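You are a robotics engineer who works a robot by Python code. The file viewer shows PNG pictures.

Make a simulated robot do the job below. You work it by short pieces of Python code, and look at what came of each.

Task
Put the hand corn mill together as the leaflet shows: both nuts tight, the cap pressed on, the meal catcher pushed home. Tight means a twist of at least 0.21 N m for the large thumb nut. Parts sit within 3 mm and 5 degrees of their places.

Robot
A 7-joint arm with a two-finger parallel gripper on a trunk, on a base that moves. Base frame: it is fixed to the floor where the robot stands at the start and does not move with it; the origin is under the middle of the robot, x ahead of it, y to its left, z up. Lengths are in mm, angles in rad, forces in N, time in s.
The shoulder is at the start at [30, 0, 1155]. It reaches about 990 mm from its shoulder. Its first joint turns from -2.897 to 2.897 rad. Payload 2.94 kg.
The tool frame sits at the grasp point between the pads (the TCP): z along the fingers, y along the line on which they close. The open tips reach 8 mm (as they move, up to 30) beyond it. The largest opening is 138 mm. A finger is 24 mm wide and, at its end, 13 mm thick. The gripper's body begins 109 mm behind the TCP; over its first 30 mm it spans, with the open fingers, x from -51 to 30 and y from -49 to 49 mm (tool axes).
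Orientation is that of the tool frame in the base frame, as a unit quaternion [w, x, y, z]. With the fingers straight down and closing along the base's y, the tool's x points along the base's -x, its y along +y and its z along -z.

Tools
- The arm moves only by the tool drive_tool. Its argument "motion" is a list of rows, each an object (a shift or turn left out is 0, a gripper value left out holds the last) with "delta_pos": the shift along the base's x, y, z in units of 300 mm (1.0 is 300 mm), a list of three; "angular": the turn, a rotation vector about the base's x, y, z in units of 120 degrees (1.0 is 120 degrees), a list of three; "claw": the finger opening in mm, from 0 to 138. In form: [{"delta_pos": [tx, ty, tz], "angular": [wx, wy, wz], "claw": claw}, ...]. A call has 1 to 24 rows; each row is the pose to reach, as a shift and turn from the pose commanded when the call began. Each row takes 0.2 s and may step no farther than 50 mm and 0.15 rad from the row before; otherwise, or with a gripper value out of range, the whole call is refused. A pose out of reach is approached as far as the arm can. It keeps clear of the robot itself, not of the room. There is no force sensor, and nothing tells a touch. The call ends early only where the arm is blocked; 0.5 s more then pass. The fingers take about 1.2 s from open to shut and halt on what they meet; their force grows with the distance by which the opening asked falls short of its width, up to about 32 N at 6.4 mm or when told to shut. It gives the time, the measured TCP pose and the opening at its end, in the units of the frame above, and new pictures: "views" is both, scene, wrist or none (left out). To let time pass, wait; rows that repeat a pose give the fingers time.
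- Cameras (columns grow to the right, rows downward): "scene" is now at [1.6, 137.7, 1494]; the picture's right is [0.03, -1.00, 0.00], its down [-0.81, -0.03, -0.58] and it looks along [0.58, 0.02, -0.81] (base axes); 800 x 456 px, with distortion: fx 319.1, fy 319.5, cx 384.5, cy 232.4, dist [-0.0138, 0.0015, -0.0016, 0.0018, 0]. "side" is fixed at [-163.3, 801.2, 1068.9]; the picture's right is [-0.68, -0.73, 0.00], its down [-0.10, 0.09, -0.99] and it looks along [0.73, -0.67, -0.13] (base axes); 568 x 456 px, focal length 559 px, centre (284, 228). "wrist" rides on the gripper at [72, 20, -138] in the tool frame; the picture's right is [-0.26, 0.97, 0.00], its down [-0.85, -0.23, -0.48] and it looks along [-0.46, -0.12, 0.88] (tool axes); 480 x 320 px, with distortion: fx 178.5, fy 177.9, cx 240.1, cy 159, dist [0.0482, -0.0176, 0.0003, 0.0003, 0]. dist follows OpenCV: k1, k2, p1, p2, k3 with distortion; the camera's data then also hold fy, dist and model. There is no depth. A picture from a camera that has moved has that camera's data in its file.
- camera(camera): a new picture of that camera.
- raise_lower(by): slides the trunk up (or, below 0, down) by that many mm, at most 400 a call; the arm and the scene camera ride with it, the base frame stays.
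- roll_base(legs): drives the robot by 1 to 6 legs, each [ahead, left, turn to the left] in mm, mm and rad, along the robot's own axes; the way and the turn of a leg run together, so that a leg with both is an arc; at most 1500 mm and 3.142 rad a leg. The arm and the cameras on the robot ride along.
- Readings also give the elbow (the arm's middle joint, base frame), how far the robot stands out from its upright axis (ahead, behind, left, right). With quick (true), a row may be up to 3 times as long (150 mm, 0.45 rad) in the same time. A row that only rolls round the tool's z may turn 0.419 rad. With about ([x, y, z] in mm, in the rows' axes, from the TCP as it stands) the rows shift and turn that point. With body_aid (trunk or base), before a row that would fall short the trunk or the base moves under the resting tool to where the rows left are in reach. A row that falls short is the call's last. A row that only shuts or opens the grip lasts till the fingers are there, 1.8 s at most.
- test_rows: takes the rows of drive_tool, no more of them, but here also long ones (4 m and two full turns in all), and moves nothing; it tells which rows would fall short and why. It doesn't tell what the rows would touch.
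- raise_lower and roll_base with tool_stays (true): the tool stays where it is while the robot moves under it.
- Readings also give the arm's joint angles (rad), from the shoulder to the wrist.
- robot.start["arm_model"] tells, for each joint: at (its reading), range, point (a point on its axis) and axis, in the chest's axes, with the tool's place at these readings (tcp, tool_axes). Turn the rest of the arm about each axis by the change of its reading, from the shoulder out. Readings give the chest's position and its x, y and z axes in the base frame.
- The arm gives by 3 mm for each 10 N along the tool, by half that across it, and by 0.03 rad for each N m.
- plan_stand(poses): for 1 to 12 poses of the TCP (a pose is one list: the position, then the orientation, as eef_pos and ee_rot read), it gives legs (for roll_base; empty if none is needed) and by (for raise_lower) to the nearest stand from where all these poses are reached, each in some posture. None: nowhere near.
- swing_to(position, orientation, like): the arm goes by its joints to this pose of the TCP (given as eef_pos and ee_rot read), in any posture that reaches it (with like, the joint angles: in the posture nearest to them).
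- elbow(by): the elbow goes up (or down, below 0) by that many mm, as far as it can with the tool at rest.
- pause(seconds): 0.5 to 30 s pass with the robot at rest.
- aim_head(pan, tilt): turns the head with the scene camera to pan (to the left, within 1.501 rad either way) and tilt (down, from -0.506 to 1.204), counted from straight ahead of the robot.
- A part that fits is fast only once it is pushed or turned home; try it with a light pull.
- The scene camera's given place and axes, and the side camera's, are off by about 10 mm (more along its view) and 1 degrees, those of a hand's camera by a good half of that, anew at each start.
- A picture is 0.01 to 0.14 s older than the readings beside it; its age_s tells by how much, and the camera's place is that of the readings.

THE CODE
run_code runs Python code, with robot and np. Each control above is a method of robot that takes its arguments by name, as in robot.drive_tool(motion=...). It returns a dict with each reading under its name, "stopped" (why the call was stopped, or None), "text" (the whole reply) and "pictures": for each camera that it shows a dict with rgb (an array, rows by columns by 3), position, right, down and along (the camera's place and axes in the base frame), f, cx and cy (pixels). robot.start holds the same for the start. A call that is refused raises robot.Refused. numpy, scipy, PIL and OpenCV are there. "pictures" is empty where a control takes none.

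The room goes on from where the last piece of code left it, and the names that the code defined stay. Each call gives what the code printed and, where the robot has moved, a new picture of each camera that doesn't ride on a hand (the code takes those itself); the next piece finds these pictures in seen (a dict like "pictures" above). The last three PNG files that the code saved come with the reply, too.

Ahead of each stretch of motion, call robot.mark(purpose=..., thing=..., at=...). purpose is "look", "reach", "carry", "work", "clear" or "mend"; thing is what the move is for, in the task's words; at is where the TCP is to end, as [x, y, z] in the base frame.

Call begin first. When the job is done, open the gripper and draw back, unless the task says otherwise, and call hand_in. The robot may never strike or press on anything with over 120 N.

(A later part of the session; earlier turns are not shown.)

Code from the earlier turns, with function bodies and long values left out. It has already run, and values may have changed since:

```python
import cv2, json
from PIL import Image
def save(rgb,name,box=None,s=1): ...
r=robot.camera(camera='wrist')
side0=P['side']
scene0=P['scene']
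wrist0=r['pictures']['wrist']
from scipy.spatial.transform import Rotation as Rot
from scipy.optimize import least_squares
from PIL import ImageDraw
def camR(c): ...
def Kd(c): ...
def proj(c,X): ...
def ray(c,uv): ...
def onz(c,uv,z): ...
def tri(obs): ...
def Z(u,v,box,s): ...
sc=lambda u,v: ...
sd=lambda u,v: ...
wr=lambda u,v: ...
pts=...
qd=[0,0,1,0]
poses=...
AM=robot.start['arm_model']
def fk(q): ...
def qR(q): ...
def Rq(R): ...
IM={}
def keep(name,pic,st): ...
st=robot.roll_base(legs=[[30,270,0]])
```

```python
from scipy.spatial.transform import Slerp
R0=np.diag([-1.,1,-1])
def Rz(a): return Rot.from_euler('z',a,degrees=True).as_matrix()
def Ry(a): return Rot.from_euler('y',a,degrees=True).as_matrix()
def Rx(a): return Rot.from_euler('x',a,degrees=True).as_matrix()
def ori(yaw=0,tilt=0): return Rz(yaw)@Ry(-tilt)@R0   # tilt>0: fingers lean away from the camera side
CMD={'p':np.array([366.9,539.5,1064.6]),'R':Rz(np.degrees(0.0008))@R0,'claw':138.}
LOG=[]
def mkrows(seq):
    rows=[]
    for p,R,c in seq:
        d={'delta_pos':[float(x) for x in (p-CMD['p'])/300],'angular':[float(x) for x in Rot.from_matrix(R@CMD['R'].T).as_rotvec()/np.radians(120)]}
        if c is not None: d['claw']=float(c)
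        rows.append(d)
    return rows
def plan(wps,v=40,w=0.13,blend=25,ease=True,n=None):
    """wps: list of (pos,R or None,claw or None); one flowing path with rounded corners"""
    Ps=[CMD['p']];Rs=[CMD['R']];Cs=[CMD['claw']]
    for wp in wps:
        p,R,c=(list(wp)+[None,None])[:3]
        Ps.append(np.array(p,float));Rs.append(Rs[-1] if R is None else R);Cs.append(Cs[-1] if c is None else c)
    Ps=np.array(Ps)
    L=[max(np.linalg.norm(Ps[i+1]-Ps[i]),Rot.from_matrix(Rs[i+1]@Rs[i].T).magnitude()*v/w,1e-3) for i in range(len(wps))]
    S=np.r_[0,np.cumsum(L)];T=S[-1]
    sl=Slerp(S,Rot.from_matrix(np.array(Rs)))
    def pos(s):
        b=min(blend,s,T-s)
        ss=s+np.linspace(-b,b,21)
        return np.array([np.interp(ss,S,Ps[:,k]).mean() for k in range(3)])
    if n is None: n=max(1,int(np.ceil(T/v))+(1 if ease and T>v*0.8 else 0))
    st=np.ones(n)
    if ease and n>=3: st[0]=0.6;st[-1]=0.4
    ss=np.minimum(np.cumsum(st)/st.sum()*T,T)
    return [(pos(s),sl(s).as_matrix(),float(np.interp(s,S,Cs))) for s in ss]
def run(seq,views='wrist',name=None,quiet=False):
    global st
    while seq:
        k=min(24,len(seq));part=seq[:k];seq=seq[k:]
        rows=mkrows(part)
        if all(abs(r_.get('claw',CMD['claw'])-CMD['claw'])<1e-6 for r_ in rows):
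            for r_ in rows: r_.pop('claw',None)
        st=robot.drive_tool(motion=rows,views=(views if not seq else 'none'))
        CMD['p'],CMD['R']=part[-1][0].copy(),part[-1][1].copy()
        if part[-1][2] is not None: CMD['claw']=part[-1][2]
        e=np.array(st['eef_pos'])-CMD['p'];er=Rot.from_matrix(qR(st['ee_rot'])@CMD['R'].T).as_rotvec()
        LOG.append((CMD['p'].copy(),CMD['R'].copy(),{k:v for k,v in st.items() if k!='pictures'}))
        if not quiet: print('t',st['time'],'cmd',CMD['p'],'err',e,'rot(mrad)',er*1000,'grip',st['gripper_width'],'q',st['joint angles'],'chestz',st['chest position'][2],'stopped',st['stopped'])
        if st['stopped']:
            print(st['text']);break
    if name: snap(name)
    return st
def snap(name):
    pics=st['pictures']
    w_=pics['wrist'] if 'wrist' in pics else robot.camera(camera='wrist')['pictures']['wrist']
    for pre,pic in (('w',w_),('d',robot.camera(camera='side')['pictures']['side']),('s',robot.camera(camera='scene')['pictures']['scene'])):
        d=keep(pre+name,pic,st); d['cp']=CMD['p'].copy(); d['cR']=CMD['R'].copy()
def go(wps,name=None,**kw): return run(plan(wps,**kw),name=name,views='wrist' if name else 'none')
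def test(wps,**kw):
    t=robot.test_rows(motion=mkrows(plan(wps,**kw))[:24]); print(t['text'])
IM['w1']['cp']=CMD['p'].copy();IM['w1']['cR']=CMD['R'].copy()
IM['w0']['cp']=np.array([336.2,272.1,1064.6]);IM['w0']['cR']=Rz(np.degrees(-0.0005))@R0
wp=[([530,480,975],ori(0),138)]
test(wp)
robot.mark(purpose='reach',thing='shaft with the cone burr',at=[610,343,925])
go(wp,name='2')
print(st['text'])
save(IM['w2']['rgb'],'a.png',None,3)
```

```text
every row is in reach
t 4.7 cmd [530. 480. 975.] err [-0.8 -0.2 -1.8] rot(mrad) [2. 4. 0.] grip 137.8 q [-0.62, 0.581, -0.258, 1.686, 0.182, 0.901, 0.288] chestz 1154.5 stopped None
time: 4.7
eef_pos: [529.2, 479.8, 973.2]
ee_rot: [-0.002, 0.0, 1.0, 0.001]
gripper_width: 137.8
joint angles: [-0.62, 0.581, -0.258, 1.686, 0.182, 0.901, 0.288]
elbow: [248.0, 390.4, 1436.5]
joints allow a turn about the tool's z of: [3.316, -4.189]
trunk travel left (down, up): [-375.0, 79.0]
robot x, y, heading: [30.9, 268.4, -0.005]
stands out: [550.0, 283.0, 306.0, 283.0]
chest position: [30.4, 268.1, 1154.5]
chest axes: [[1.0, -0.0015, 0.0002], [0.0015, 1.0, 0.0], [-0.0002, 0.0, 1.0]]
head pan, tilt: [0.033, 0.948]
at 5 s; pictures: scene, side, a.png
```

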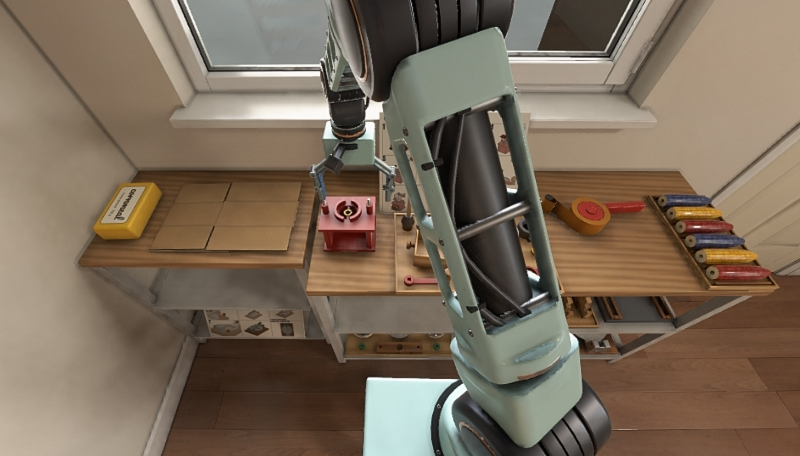

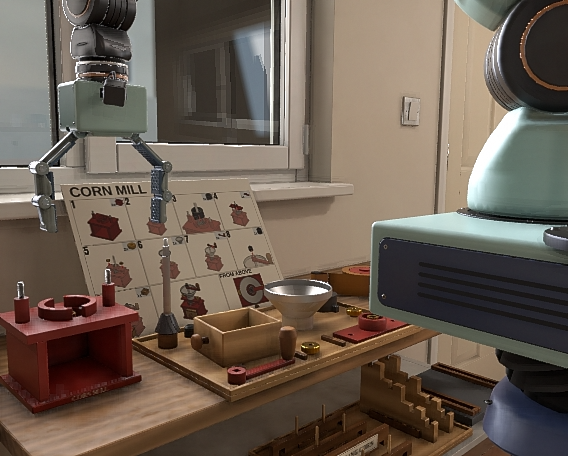

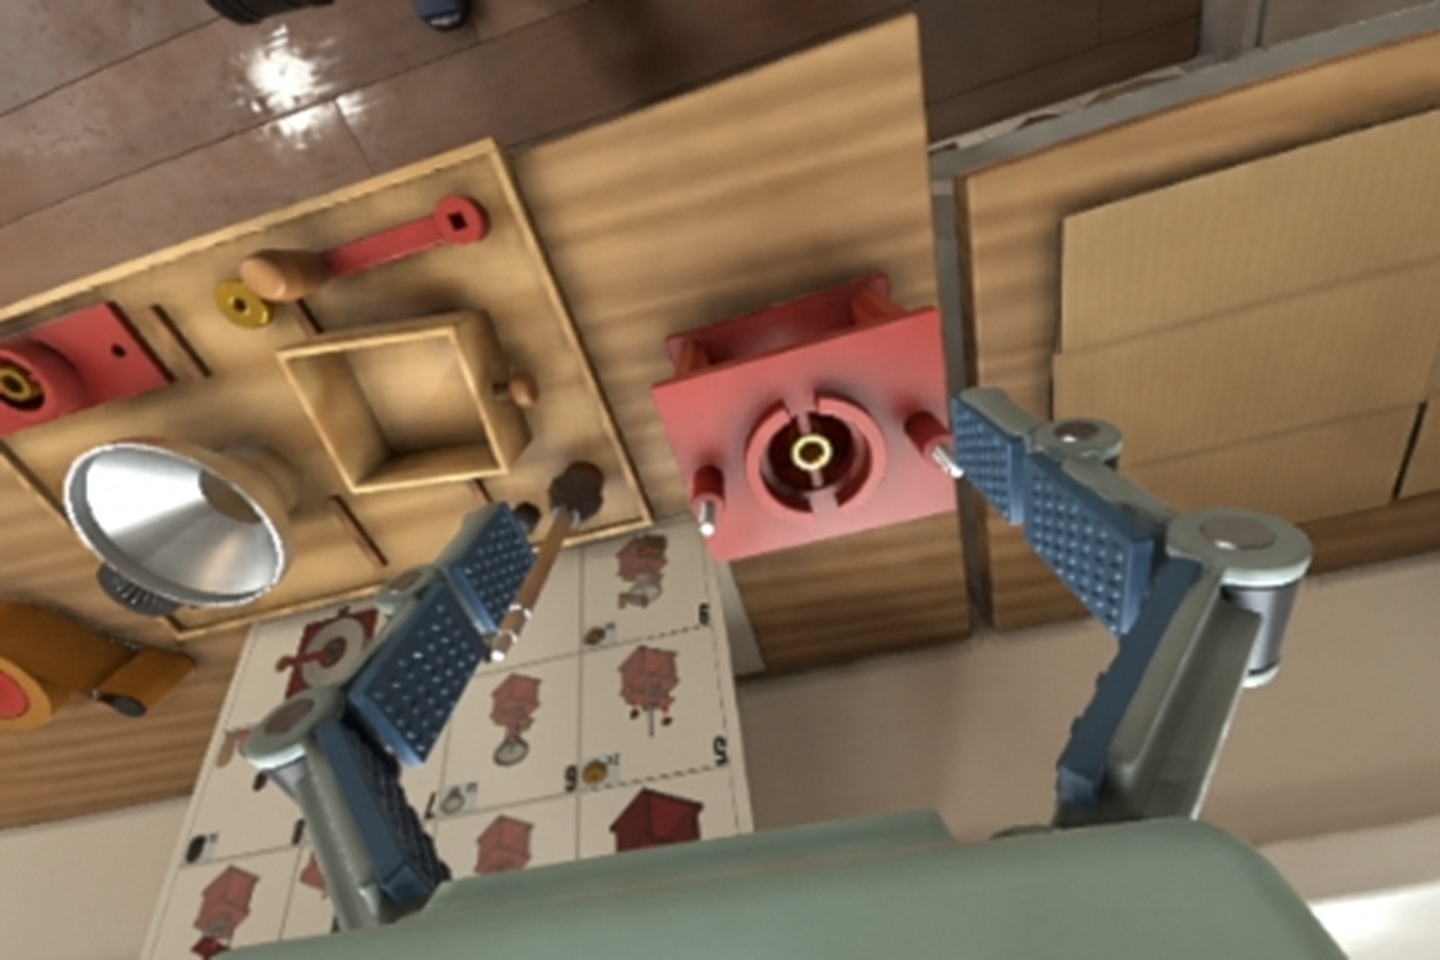

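```python
def zoom(im,box,s,name,marks=None,curves=None,gamma=1.0,grid=10,interp=Image.BICUBIC):
    rgb=IM[im]['rgb'] if isinstance(im,str) else im['rgb']
    a=(255*(np.asarray(rgb)/255.)**gamma).astype(np.uint8)
    I=Image.fromarray(a).crop(box);I=I.resize((I.width*s,I.height*s),interp)
    d=ImageDraw.Draw(I)
    T=lambda uv:((uv[0]-box[0]+.5)*s-.5,(uv[1]-box[1]+.5)*s-.5)
    if grid:
        for u in range(-(-box[0]//grid)*grid,box[2],grid):
            x=T((u,0))[0];d.line([x,0,x,8],fill=(0,255,255));d.text((x+2,8),str(u),fill=(0,255,255))
        for v in range(-(-box[1]//grid)*grid,box[3],grid):
            y=T((0,v))[1];d.line([0,y,8,y],fill=(0,255,255));d.text((10,y-5),str(v),fill=(0,255,255))
    for m in (marks if marks is not None else []):
        x,y=T(m);d.line([x-5,y,x+5,y],fill=(0,255,0));d.line([x,y-5,x,y+5],fill=(0,255,0))
    for c in (curves or []):
        d.line([T(p) for p in c],fill=(0,255,0),width=1)
    if name: I.save(name)
    return I
zoom('w2',(205,80,335,200),10,'a.png',gamma=0.8)
zoom('w1',(200,140,300,225),12,'b.png',gamma=0.8)
zoom('w0',(125,140,235,230),12,'c.png',gamma=0.7)
```

```text
at 5 s; pictures: a.png, b.png, c.png
```

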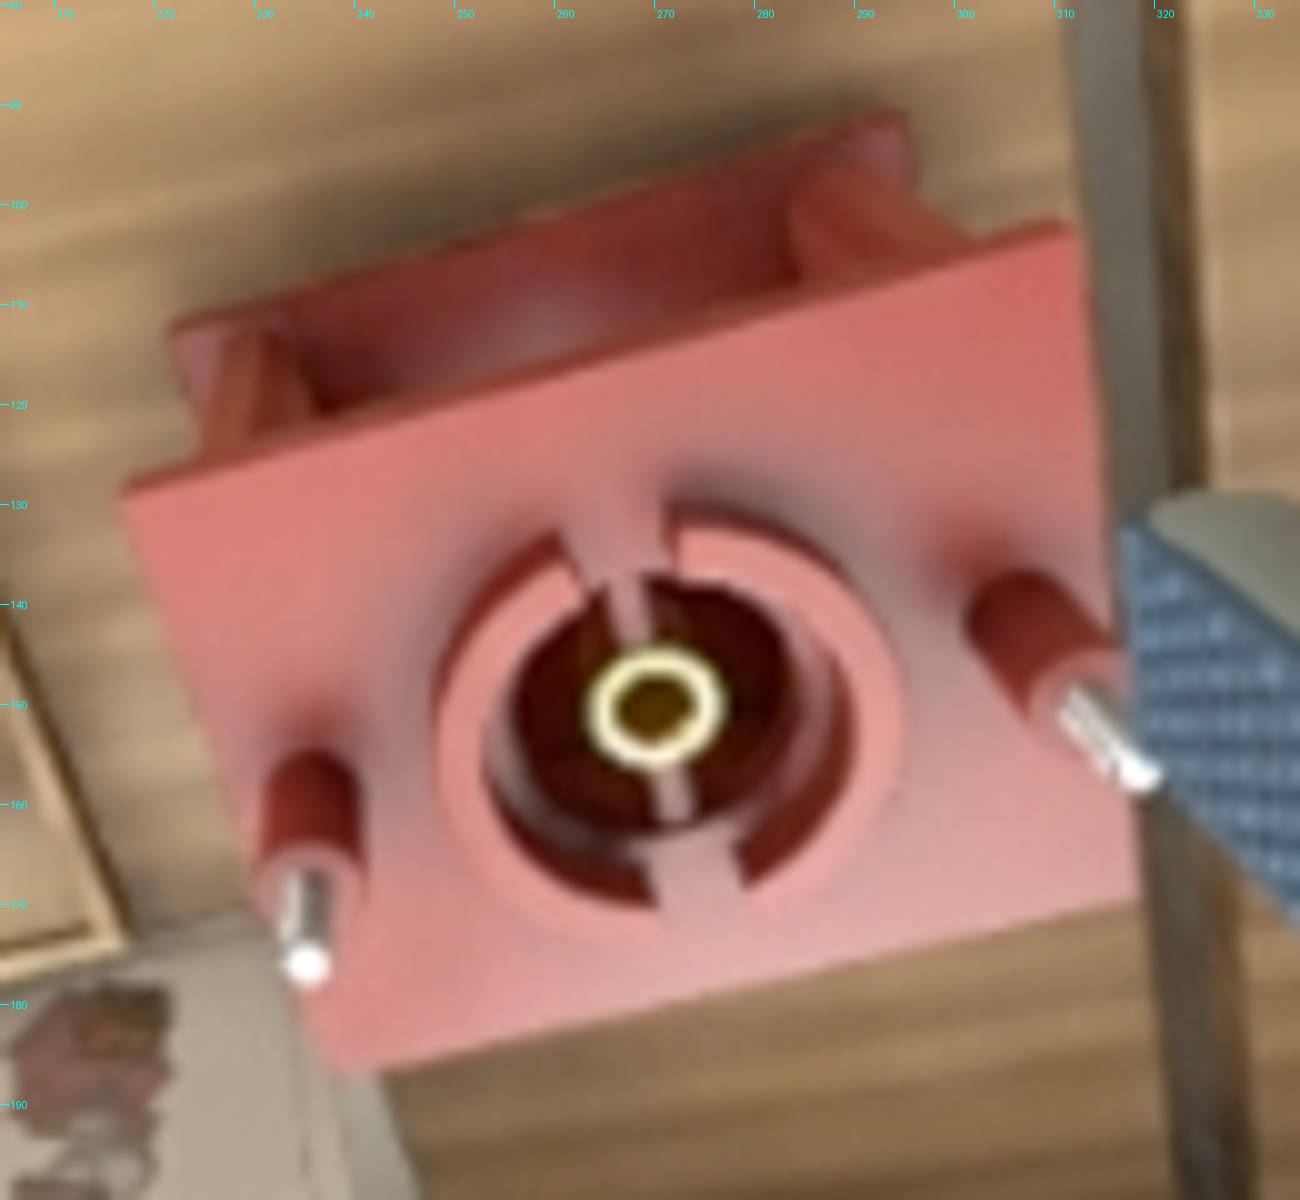

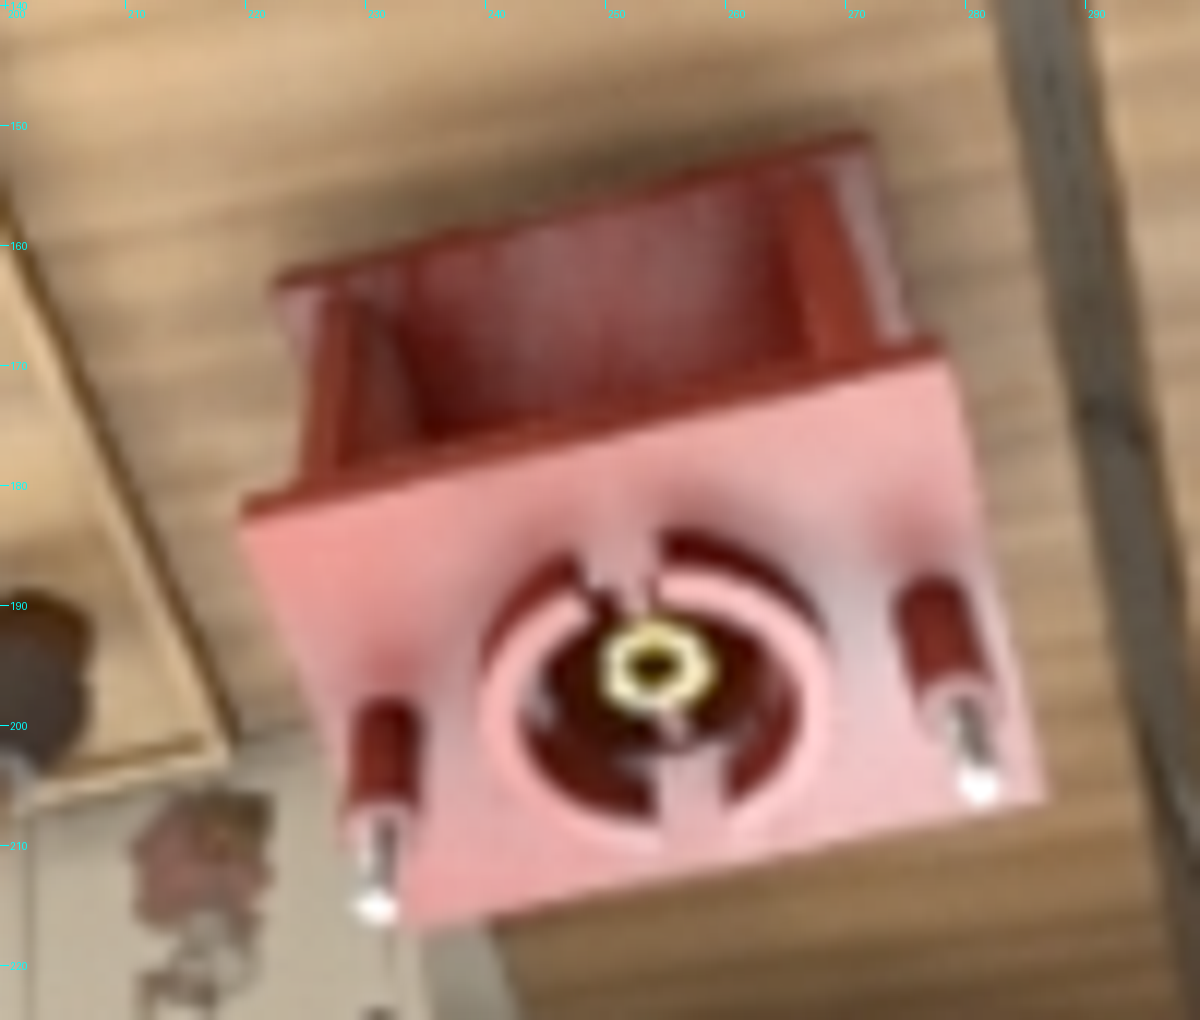

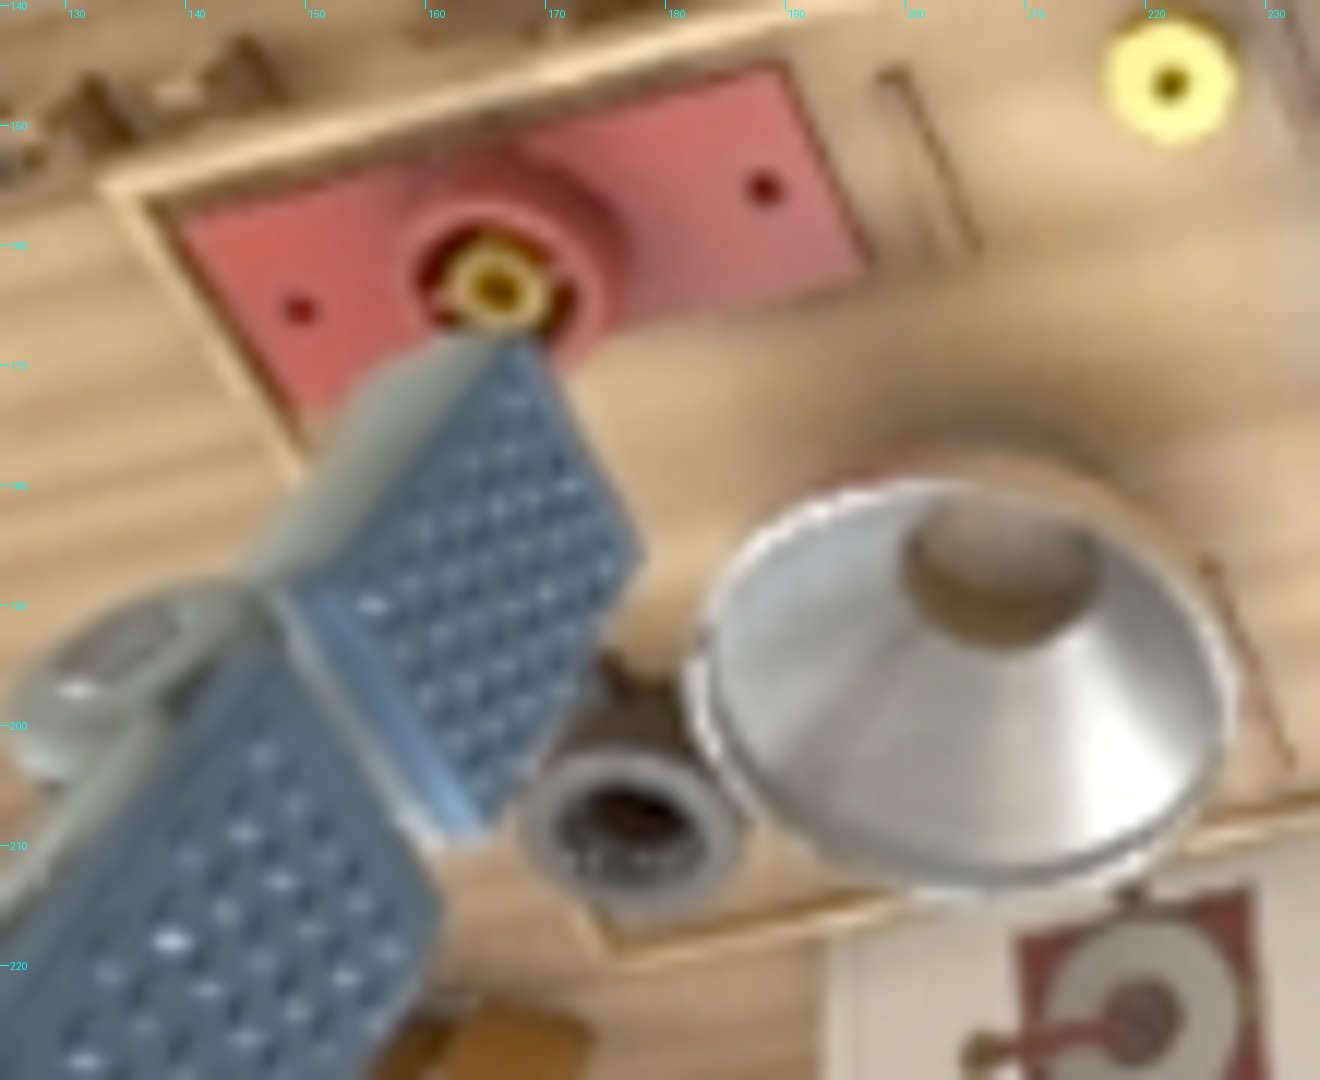

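```python
zoom('w2',(305,120,445,260),9,'a.png',gamma=0.9)
zoom('w2',(75,155,195,270),10,'b.png',gamma=0.9)
zoom('w2',(60,35,225,190),8,'c.png',gamma=0.9)
```

```text
at 5 s; pictures: a.png, b.png, c.png
```

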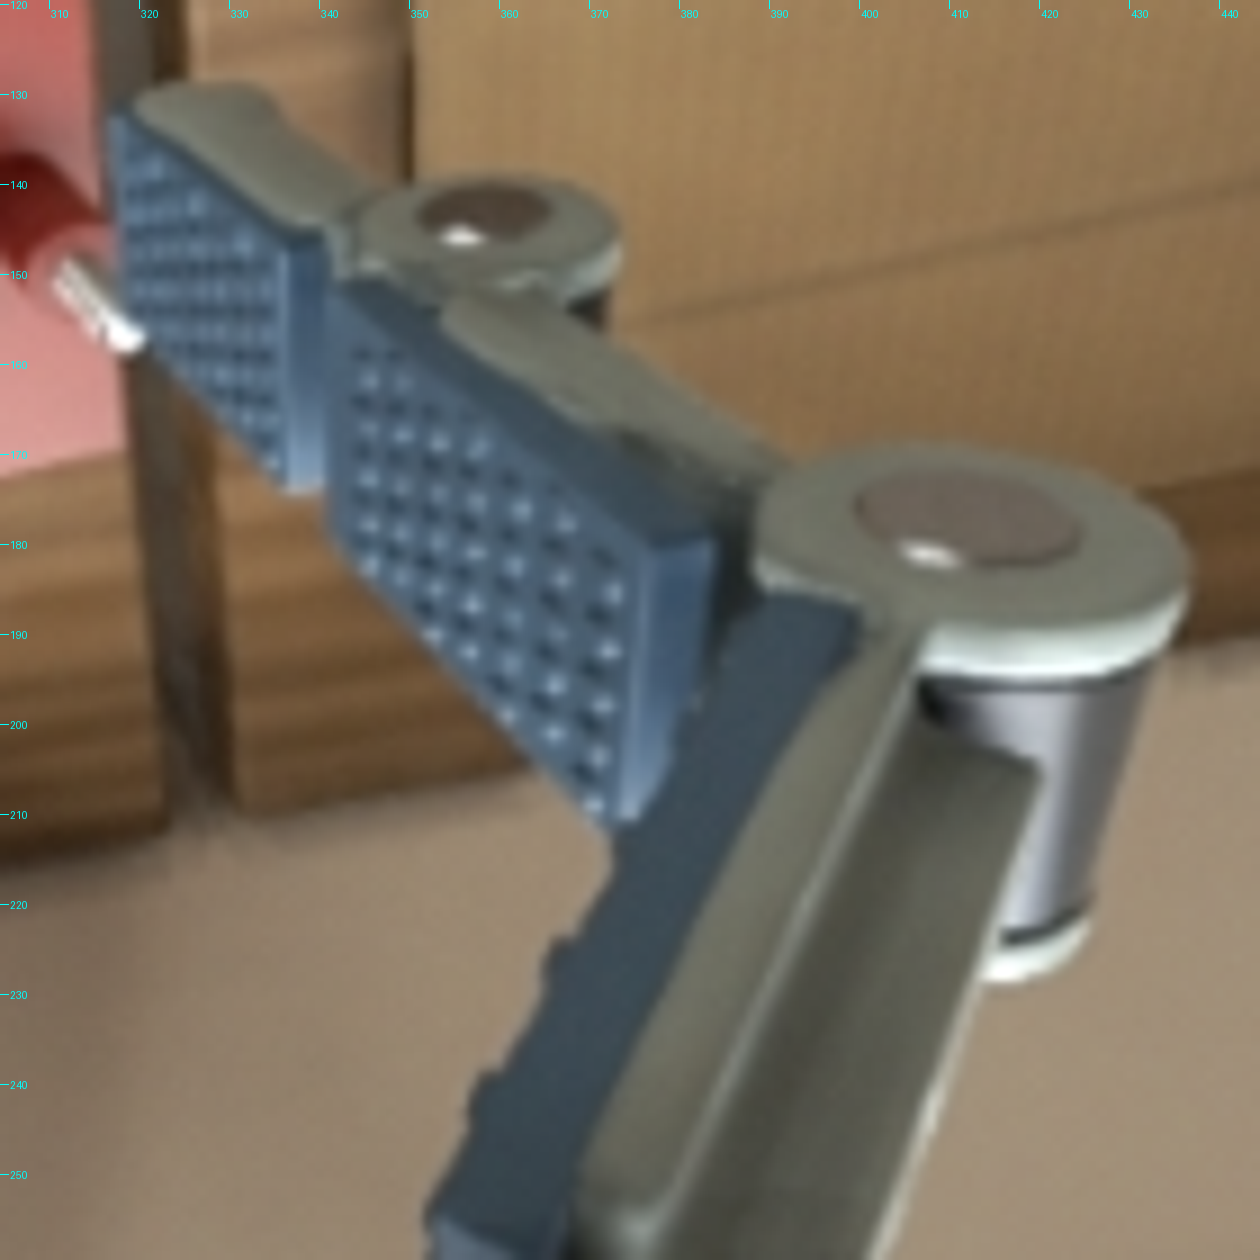

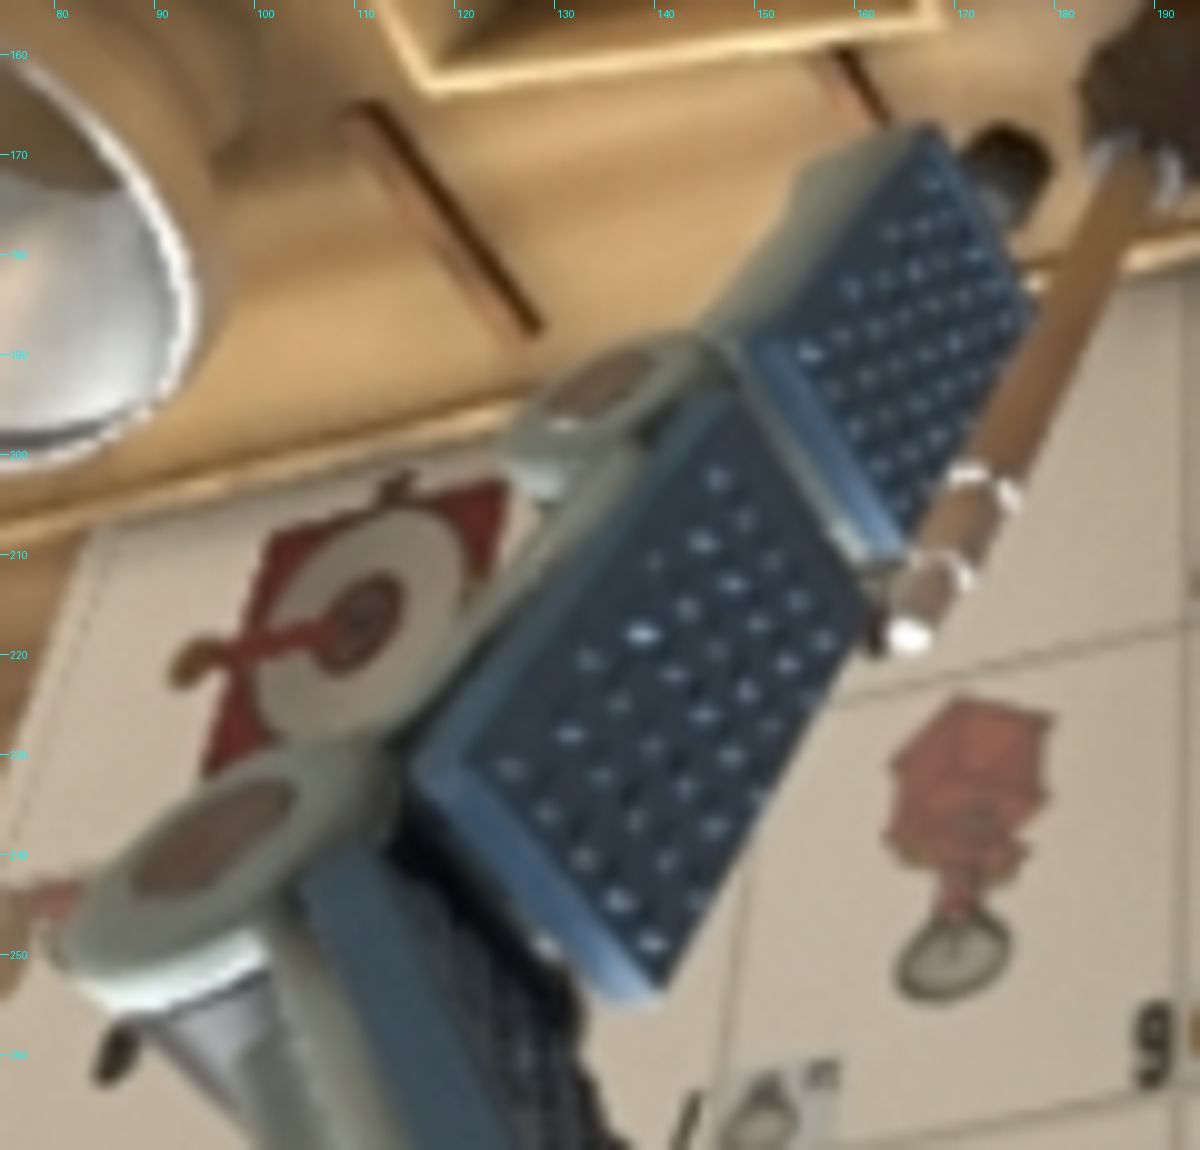

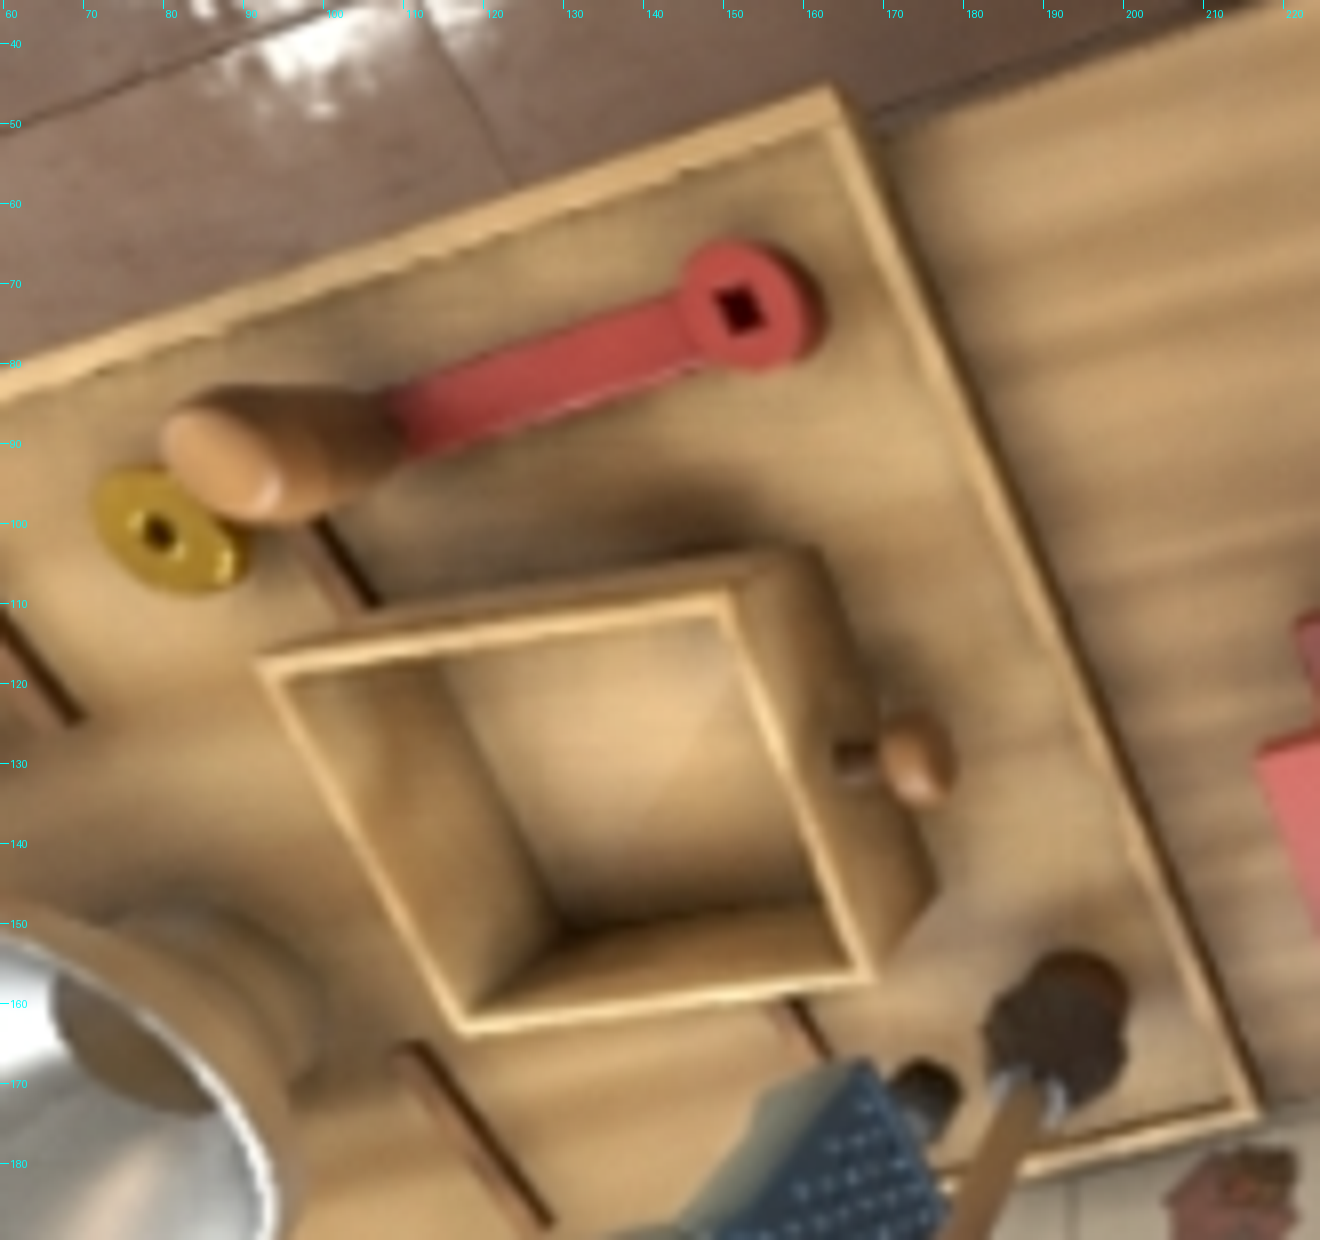

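```python
zoom('d1',(5,0,215,175),6,'a.png',gamma=0.7)
zoom('d0',(255,0,395,175),7,'b.png',gamma=0.7)
zoom('d2',(20,50,190,250),6,'c.png',gamma=0.7)
```

```text
at 5 s; pictures: a.png, b.png, c.png
```

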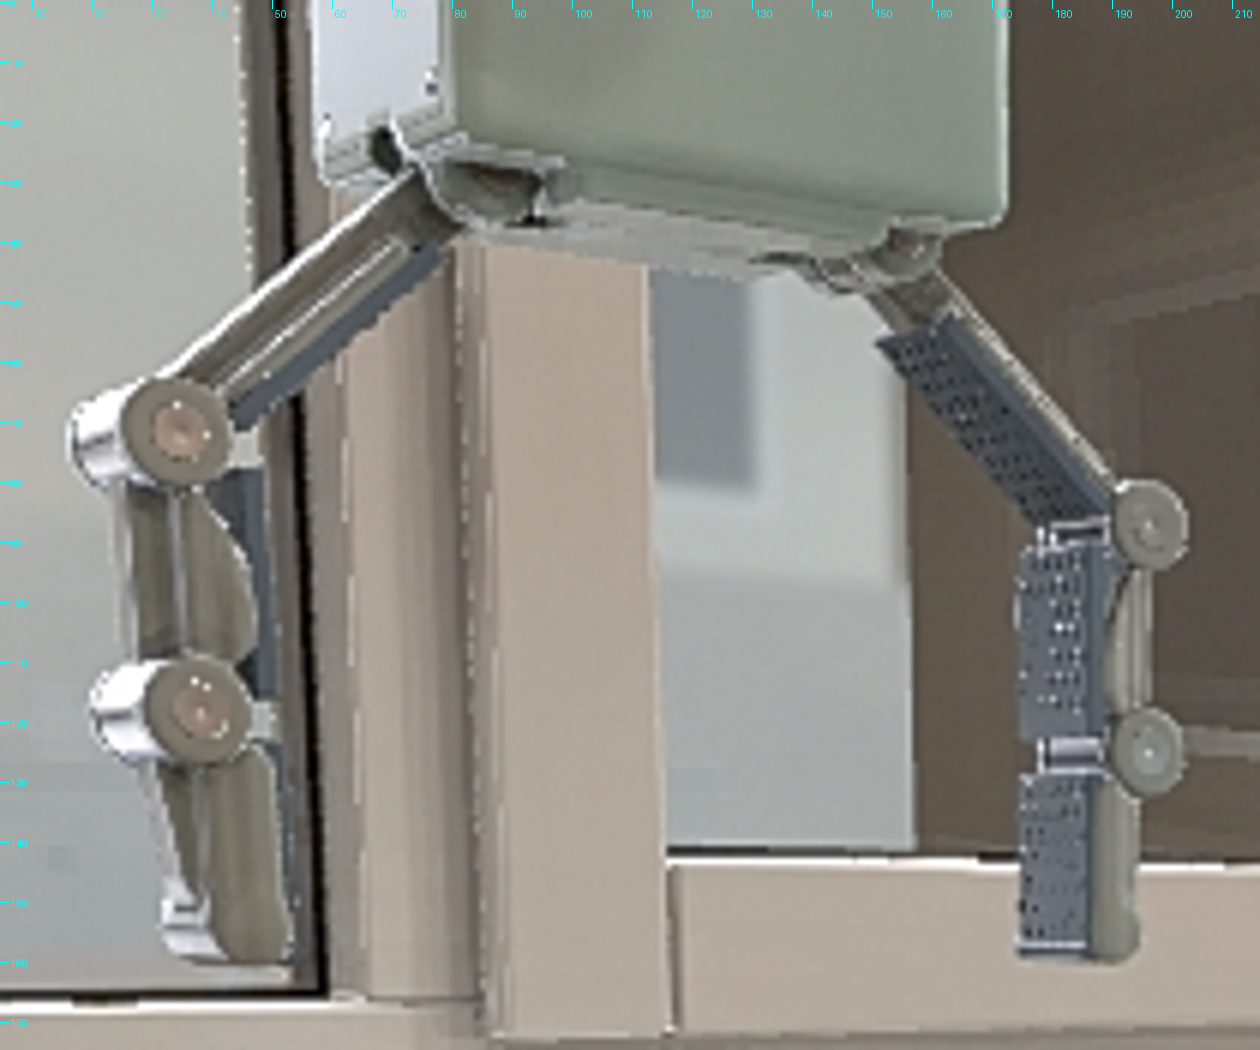

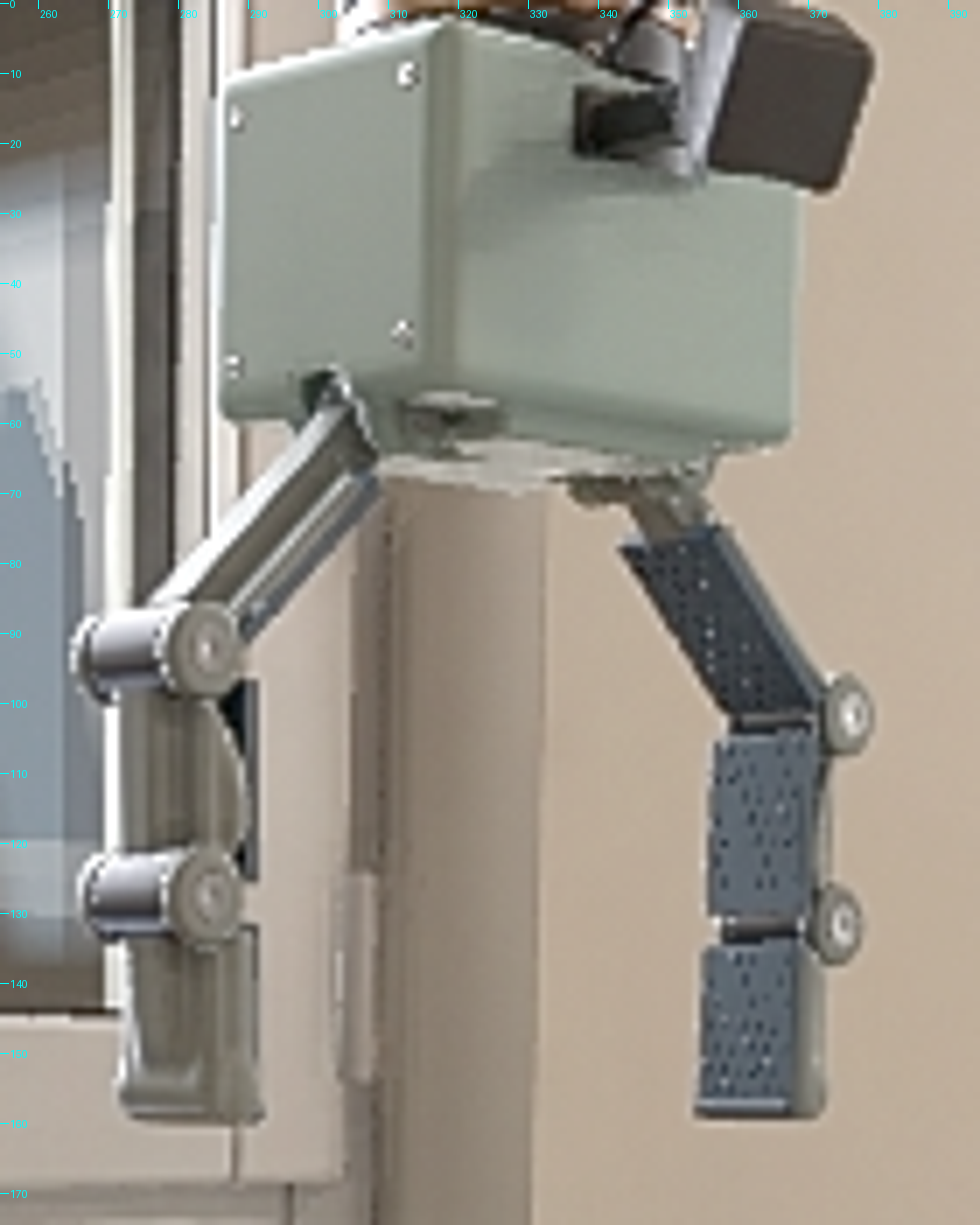

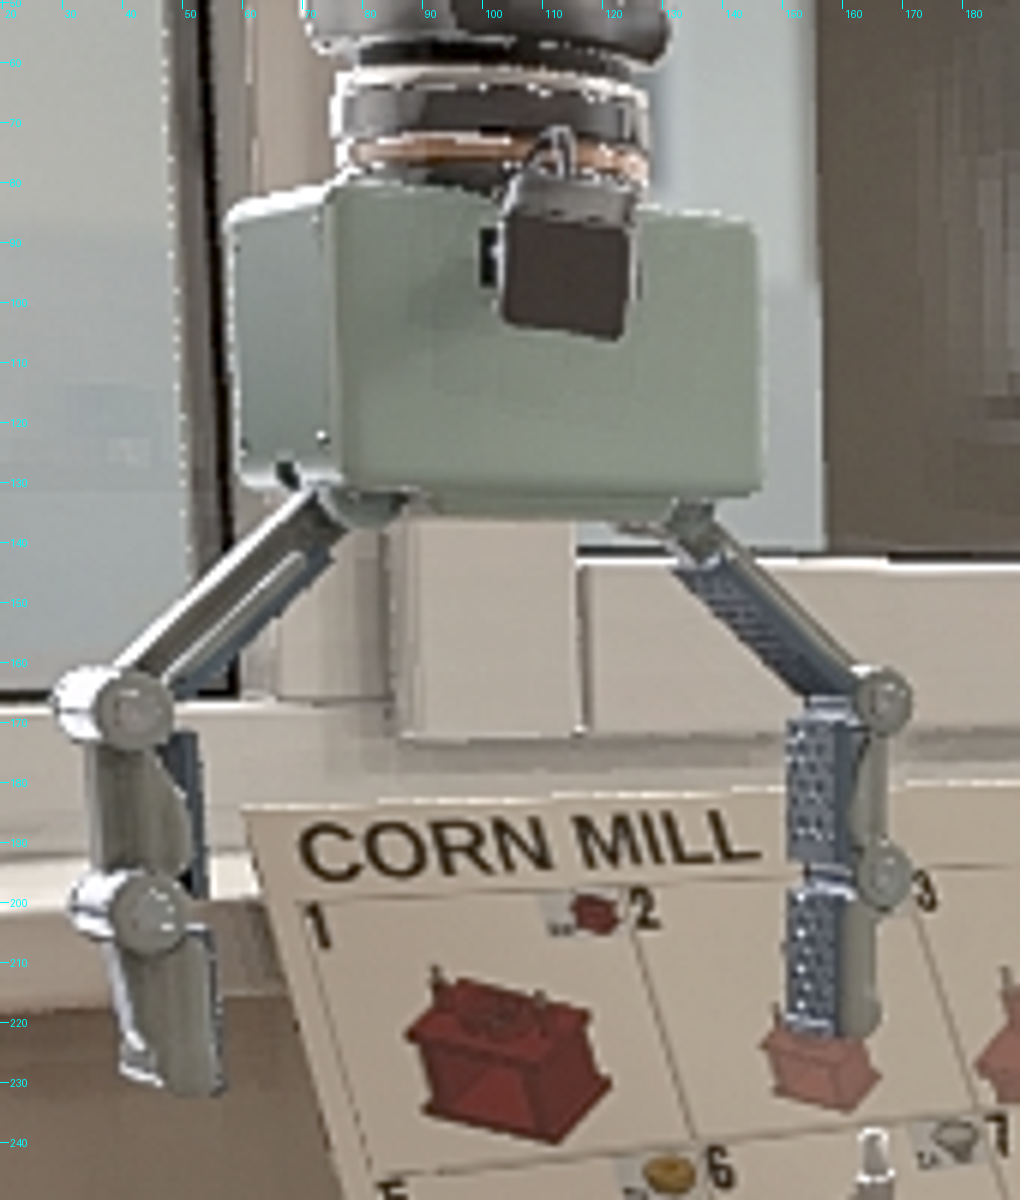

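```python
PAR={};PRI={};BL={}
def par(n,v,s=1e3):
    PAR[n]=np.atleast_1d(np.array(v,float));PRI[n]=(PAR[n].copy(),np.ones(len(PAR[n]))*s)
al=-np.array([72,20,-138.]);al/=np.linalg.norm(al);rt=np.array([-20,72,0.]);rt/=np.linalg.norm(rt)
MR=np.array([rt,np.cross(al,rt),al])  # rows: camera axes in tool frame
par('wm',np.zeros(6),np.array([5,5,7,10,10,10.]));par('dm',np.zeros(6),np.array([10,10,20,18,18,18.]));par('sm',np.zeros(6),np.array([10,10,20,18,18,18.]))
par('wf',[0,0,0],np.array([.5,.5,.5]))
def rv(v): return cv2.Rodrigues(np.asarray(v,float)*1e-3)[0]
def meanR(Rs):
    u,s,vt=np.linalg.svd(sum(Rs));return u@vt
def reg(k):
    w=IM['w'+k]
    pf,Rf,_=fk(w['q']); h=0.0015 if k!='0' else 0.
    Rh=Rz(np.degrees(h)); pf=Rh@pf+w['chest'];Rf=Rh@Rf
    pc=w['position']-w['R']@np.array([72,20,-138.]); Rc=camR(w).T@MR
    w['p0']=(w['tcp']+pf+pc+w['cp'])/4; w['R0']=meanR([w['R'],Rf,Rc,w['cR']])
    w['diag']=(w['tcp']-w['cp'],pf-w['cp'],pc-w['cp'],*[Rot.from_matrix(R@w['cR'].T).as_rotvec()*1000 for R in (w['R'],Rf,Rc)])
    par('T'+k,np.zeros(6),np.array([.5,.5,.5,1.5,1.5,1.5]))
def tool(k,Pp=None):
    Pp=PAR if Pp is None else Pp
    w=IM['w'+k];t=Pp['T'+k];return w['p0']+t[:3],rv(t[3:])@w['R0']
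def cam(n,Pp=None):
    Pp=PAR if Pp is None else Pp
    c=IM[n];o={k:c[k] for k in('f','fy','cx','cy','dist','rgb') if k in c}
    if n[0]=='w':
        p,R=tool(n[1:],Pp);m=Pp['wm'];M=MR@R.T;pos=p+R@np.array([72,20,-138.])
        f=Pp['wf'];o['f']=o['f']+f[0];o['fy']=o['fy']+f[0];o['cx']=o['cx']+f[1];o['cy']=o['cy']+f[2]
    elif n[0]=='d':
        m=Pp['dm'];M=camR(side0);pos=side0['position']
    else:
        k='s0' if n=='s0' else 's1'
        m=Pp['sm']+Pp['S'+k];M=camR(IM[k]);pos=IM[k]['position']
    o['position']=pos+M.T@m[:3];M=rv(m[3:])@M
    o['right'],o['down'],o['along']=M
    return o
par('Ss0',np.zeros(6),np.array([1,1,1,2,2,2.]));par('Ss1',np.zeros(6),np.array([1,1,1,2,2,2.]))
class Trk(dict):
    def __init__(s,d): super().__init__(d);s.used=set()
    def __getitem__(s,k): s.used.add(k);return super().__getitem__(k)
def solve(free=None,blocks=None,it=6,verbose=False,hub=2.0):
    bl=[(k,BL[k]) for k in (blocks if blocks is not None else BL)]
    deps=[]
    for k,f in bl:
        t=Trk(PAR);f(t);deps.append([u for u in t.used if free is None or u in free])
    names=sorted({u for d in deps for u in d});off={};n=0
    for u in names: off[u]=n;n+=len(PAR[u])
    for _ in range(it):
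        H=np.zeros((n,n));g=np.zeros(n)
        for u in names:
            m,s=PRI[u];i=np.arange(len(m))+off[u];H[i,i]+=1/s**2;g[i]+=(PAR[u]-m)/s**2
        for (k,f),d in zip(bl,deps):
            if not d: continue
            r0=f(PAR);J=[];idx=[]
            for u in d:
                for j in range(len(PAR[u])):
                    PAR[u][j]+=1e-3;J.append((f(PAR)-r0)/1e-3);PAR[u][j]-=1e-3;idx.append(off[u]+j)
            J=np.array(J).T;wt=1/(1+(r0/hub)**2) if _>0 else 1/np.sqrt(1+(r0/hub/5)**2)
            H[np.ix_(idx,idx)]+=J.T@(J*wt[:,None]);g[idx]+=J.T@(r0*wt)
        dx=-np.linalg.solve(H,g)
        for u in names: PAR[u]+=dx[off[u]:off[u]+len(PAR[u])]
    C=np.sqrt(np.diag(np.linalg.inv(H)));global SD
    SD={u:C[off[u]:off[u]+len(PAR[u])] for u in names}
    if verbose:
        for k,f in bl:
            r0=f(PAR)
            if np.sqrt(np.mean(r0**2))>verbose: print(k,len(r0),'rms %.2f'%np.sqrt(np.mean(r0**2)),r0 if len(r0)<5 else 'mean %.2f'%r0.mean())
def show(*ns):
    for u in ns: print(u,PAR[u],'+-',SD.get(u))
def pobs(n,key,uv,s=0.4,fn=None):
    uv=np.array(uv,float)
    fn=fn or (lambda Pp:Pp[key])
    BL[(n,key)]=lambda Pp:(proj(cam(n,Pp),fn(Pp))-uv)/s
for k in '012': reg(k); print(k,*IM['w'+k]['diag'])
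nm={id(scene0):'s0',id(side0):'d0',id(wrist0):'w0'}
for k,o in pts.items():
    par(k,tri(o)[0])
    for c,uv in o: pobs(nm[id(c)],k,uv,0.5)
a2=lambda u,v:Z(u,v,(205,80),10);a1=lambda u,v:Z(u,v,(200,140),12);c2=lambda u,v:Z(u,v,(60,35),8);b2=lambda u,v:Z(u,v,(75,155),10)
par('bear',[578,513,850]);par('topBL',[640,589,852]);par('topBR',[640,442,852]);par('drBR',[547,222,810]);par('tableFL',[390,600,755])
for k,uv in dict(studL=a2(1138,770),studR=a2(307,964),bear=a2(656,708),topFL=a2(1080,232),topFR=a2(118,499),topBR=a2(338,1078),baseFL=a2(908,113),baseFR=a2(166,327),
   trayFL=c2(830,87),trayBL=c2(1256,1117),crankhole=c2(738,308),nut1=c2(158,534),drFL=c2(729,592),drBL=c2(876,980),drFR=c2(253,658),drBR=c2(461,1036),shafttop=b2(909,636),bridgeL=wr(119,350),tableFL=wr(915,12)).items(): pobs('w2',k,uv,0.4)
for k,uv in dict(studL=a1(979,786),studR=a1(376,906),bear=a1(656,666),topFL=a1(950,361),topFR=a1(237,526),topBR=a1(405,932),topBL=a1(1047,800),baseFL=a1(870,135),baseFR=a1(270,285),
   trayFL=wr(557,381),trayBL=a1(228,765),trayFR=wr(128,501),crankhole=wr(533,428),nut1=wr(381,477),drFR=wr(413,517),shafttop=wr(565,726),bridgeL=wr(291,503),bridgeR=wr(168,531),bridgeC=wr(218,528),tableFL=wr(828,309)).items(): pobs('w1',k,uv,0.45)
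pobs('w0','tableFL',wr(1171,259),.5);pobs('w0','drBR',wr(732,566),.5)
# finger pins, fully open
par('pin1',[13,82,-65]);par('pin2',[13,81,-27])
def pin(k,nme,sg):
    def f(Pp):
        p,R=tool(k,Pp);return p+R@(Pp[nme]*[1,sg,1])
    return f
fa=lambda u,v:Z(u,v,(305,120),9)
for n,ob in {'w2':[fa(966,516),fa(484,209),b2(211,838),b2(592,386)],
 'd1':[Z(u,v,(5,0),6) for u,v in[(178,431),(199,711),(1151,526),(1149,753)]],
 'd0':[Z(u,v,(255,0),7) for u,v in[(207,650),(210,900),(851,714),(841,925)]],
 'd2':[Z(u,v,(20,50),6) for u,v in[(133,711),(152,918),(884,700),(883,876)]]}.items():
    for (nme,sg),uv in zip([('pin1',1),('pin2',1),('pin1',-1),('pin2',-1)],ob): pobs(n,nme+str(sg),uv,0.25,pin(n[1:],nme,sg))
# pad corners at the tip and top of the end pad
par('padT',[11,69,7],np.array([2,.5,2]));par('padU',[11,69,-22],np.array([2,.5,5]))
def pad(k,nme,sx,sg):
    def f(Pp):
        p,R=tool(k,Pp);return p+R@(Pp[nme]*[sx,sg,1])
    return f
solve(verbose=1.3,it=8)
show('wm','wf','dm','sm','pin1','pin2','T0','T1','T2')
for k in list(pts)+['bear','topBL','topBR','drBR','tableFL']: show(k)
```

```text
0 [-0.7  0.1  0.2] [ 0.91 -0.4   0.19] [ 0.56  0.22 -0.98] [2.  2.  2.5] [-0.73  0.66 -1.34] [-0.01 -0.52  6.23]
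1 [0.6 0.4 0.1] [-0.2  -0.29 -0.81] [ 0.62 -1.52 -0.98] [ 2.   2.  -0.8] [-0.74  0.66 -1.14] [-0.41  0.05  4.23]
2 [-0.8 -0.2 -1.8] [-1.84  2.85 -1.58] [-1.45  1.38 -1.13] [2. 4. 0.] [0.53 3.46 2.17] [0.09 2.88 6.03]
('s0', 'drFR') 2 rms 2.63 [-3.7  -0.39]
('w2', 'drFL') 2 rms 1.78 [-2.49  0.37]
('w1', 'bridgeR') 2 rms 7.95 [11.25  0.04]
('w0', 'tableFL') 2 rms 1.33 [-0.02 -1.89]
('w2', 'pin2-1') 2 rms 1.73 [ 2.37 -0.62]
('d2', 'pin21') 2 rms 1.57 [-1.72 -1.41]
wm [-0.14 -2.01  1.51 -1.67 -1.12 11.26] +- [1.31 4.18 5.61 3.79 2.04 1.03]
wf [-0.15  0.   -0.01] +- [0.33 0.31 0.42]
dm [-0.    2.35  5.3   9.53  8.26 12.57] +- [3.45 5.26 3.91 2.61 1.94 2.14]
sm [ -0.89  -9.18 -19.14 -10.33 -12.04 -10.  ] +- [4.86 6.21 6.25 6.73 5.59 2.77]
pin1 [  7.2   83.82 -65.09] +- [4.76 0.24 5.31]
pin2 [  7.37  82.8  -24.96] +- [4.76 0.23 5.31]
T0 [-0.02  0.04 -0.28 -0.69 -0.82  0.52] +- [0.44 0.47 0.4  1.11 1.25 1.19]
T1 [-0.09 -0.18  0.26  0.69  0.32  0.02] +- [0.42 0.39 0.36 1.04 1.25 1.14]
T2 [ 0.09  0.14  0.   -0.64  0.54 -0.75] +- [0.45 0.4  0.47 1.08 1.35 1.22]
trayFL [399.5  381.2  751.21] +- [4.96 0.8  5.43]
trayFR [407.86 -58.27 749.38] +- [5.07 2.13 5.6 ]
trayBL [667.3  384.97 751.18] +- [5.21 1.1  5.68]
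crankhole [432.35 346.68 759.92] +- [4.96 0.87 5.45]
knobtop [435.09 248.61 799.16] +- [5.   1.14 5.48]
nut1 [442.79 191.76 757.46] +- [4.98 1.21 5.49]
nut2 [532.96 -18.23 754.69] +- [5.34 2.36 5.71]
bridgeC [448.23  29.65 771.36] +- [5.05 1.8  5.57]
bridgeL [448.03  89.61 750.44] +- [5.01 1.51 5.52]
bridgeR [450.33 -31.19 750.41] +- [5.11 2.08 5.64]
shafttop [620.01 345.64 921.33] +- [4.98 0.97 5.53]
studL [593.7  574.99 889.78] +- [4.94 0.71 5.49]
studR [595.88 455.32 889.5 ] +- [4.96 0.73 5.51]
drFL [483.9  331.92 796.74] +- [4.95 0.92 5.47]
drBL [578.67 321.74 795.62] +- [5.04 1.05 5.56]
drFR [471.63 228.1  796.81] +- [4.95 1.16 5.48]
drknob [532.94 345.84 772.86] +- [5.13 1.13 5.55]
hopper [553.89 112.89 816.98] +- [5.18 1.65 5.62]
cap [635.66 291.54 761.21] +- [5.35 1.36 5.68]
ring [605.21  -8.01 776.87] +- [6.5  2.91 7.37]
topFL [533.4  589.09 836.79] +- [4.93 0.73 5.46]
topFR [536.39 439.37 836.46] +- [4.94 0.76 5.49]
baseFL [528.29 588.74 745.26] +- [5.04 0.82 5.51]
baseFR [530.81 439.85 745.73] +- [5.05 0.9  5.54]
leafTR [828.12  13.56 997.71] +- [6.03 2.46 5.84]
bear [593.42 515.64 838.31] +- [5.57 0.87 7.14]
topBL [639.19 590.1  851.3 ] +- [701.73  63.5  709.62]
topBR [651.03 444.49 842.96] +- [7.36 1.88 8.83]
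drBR [565.25 220.41 800.56] +- [5.07 1.84 5.83]
tableFL [403.61 620.59 731.61] +- [5.   1.17 5.89]
at 5 s; pictures: none, as the robot has not moved
```

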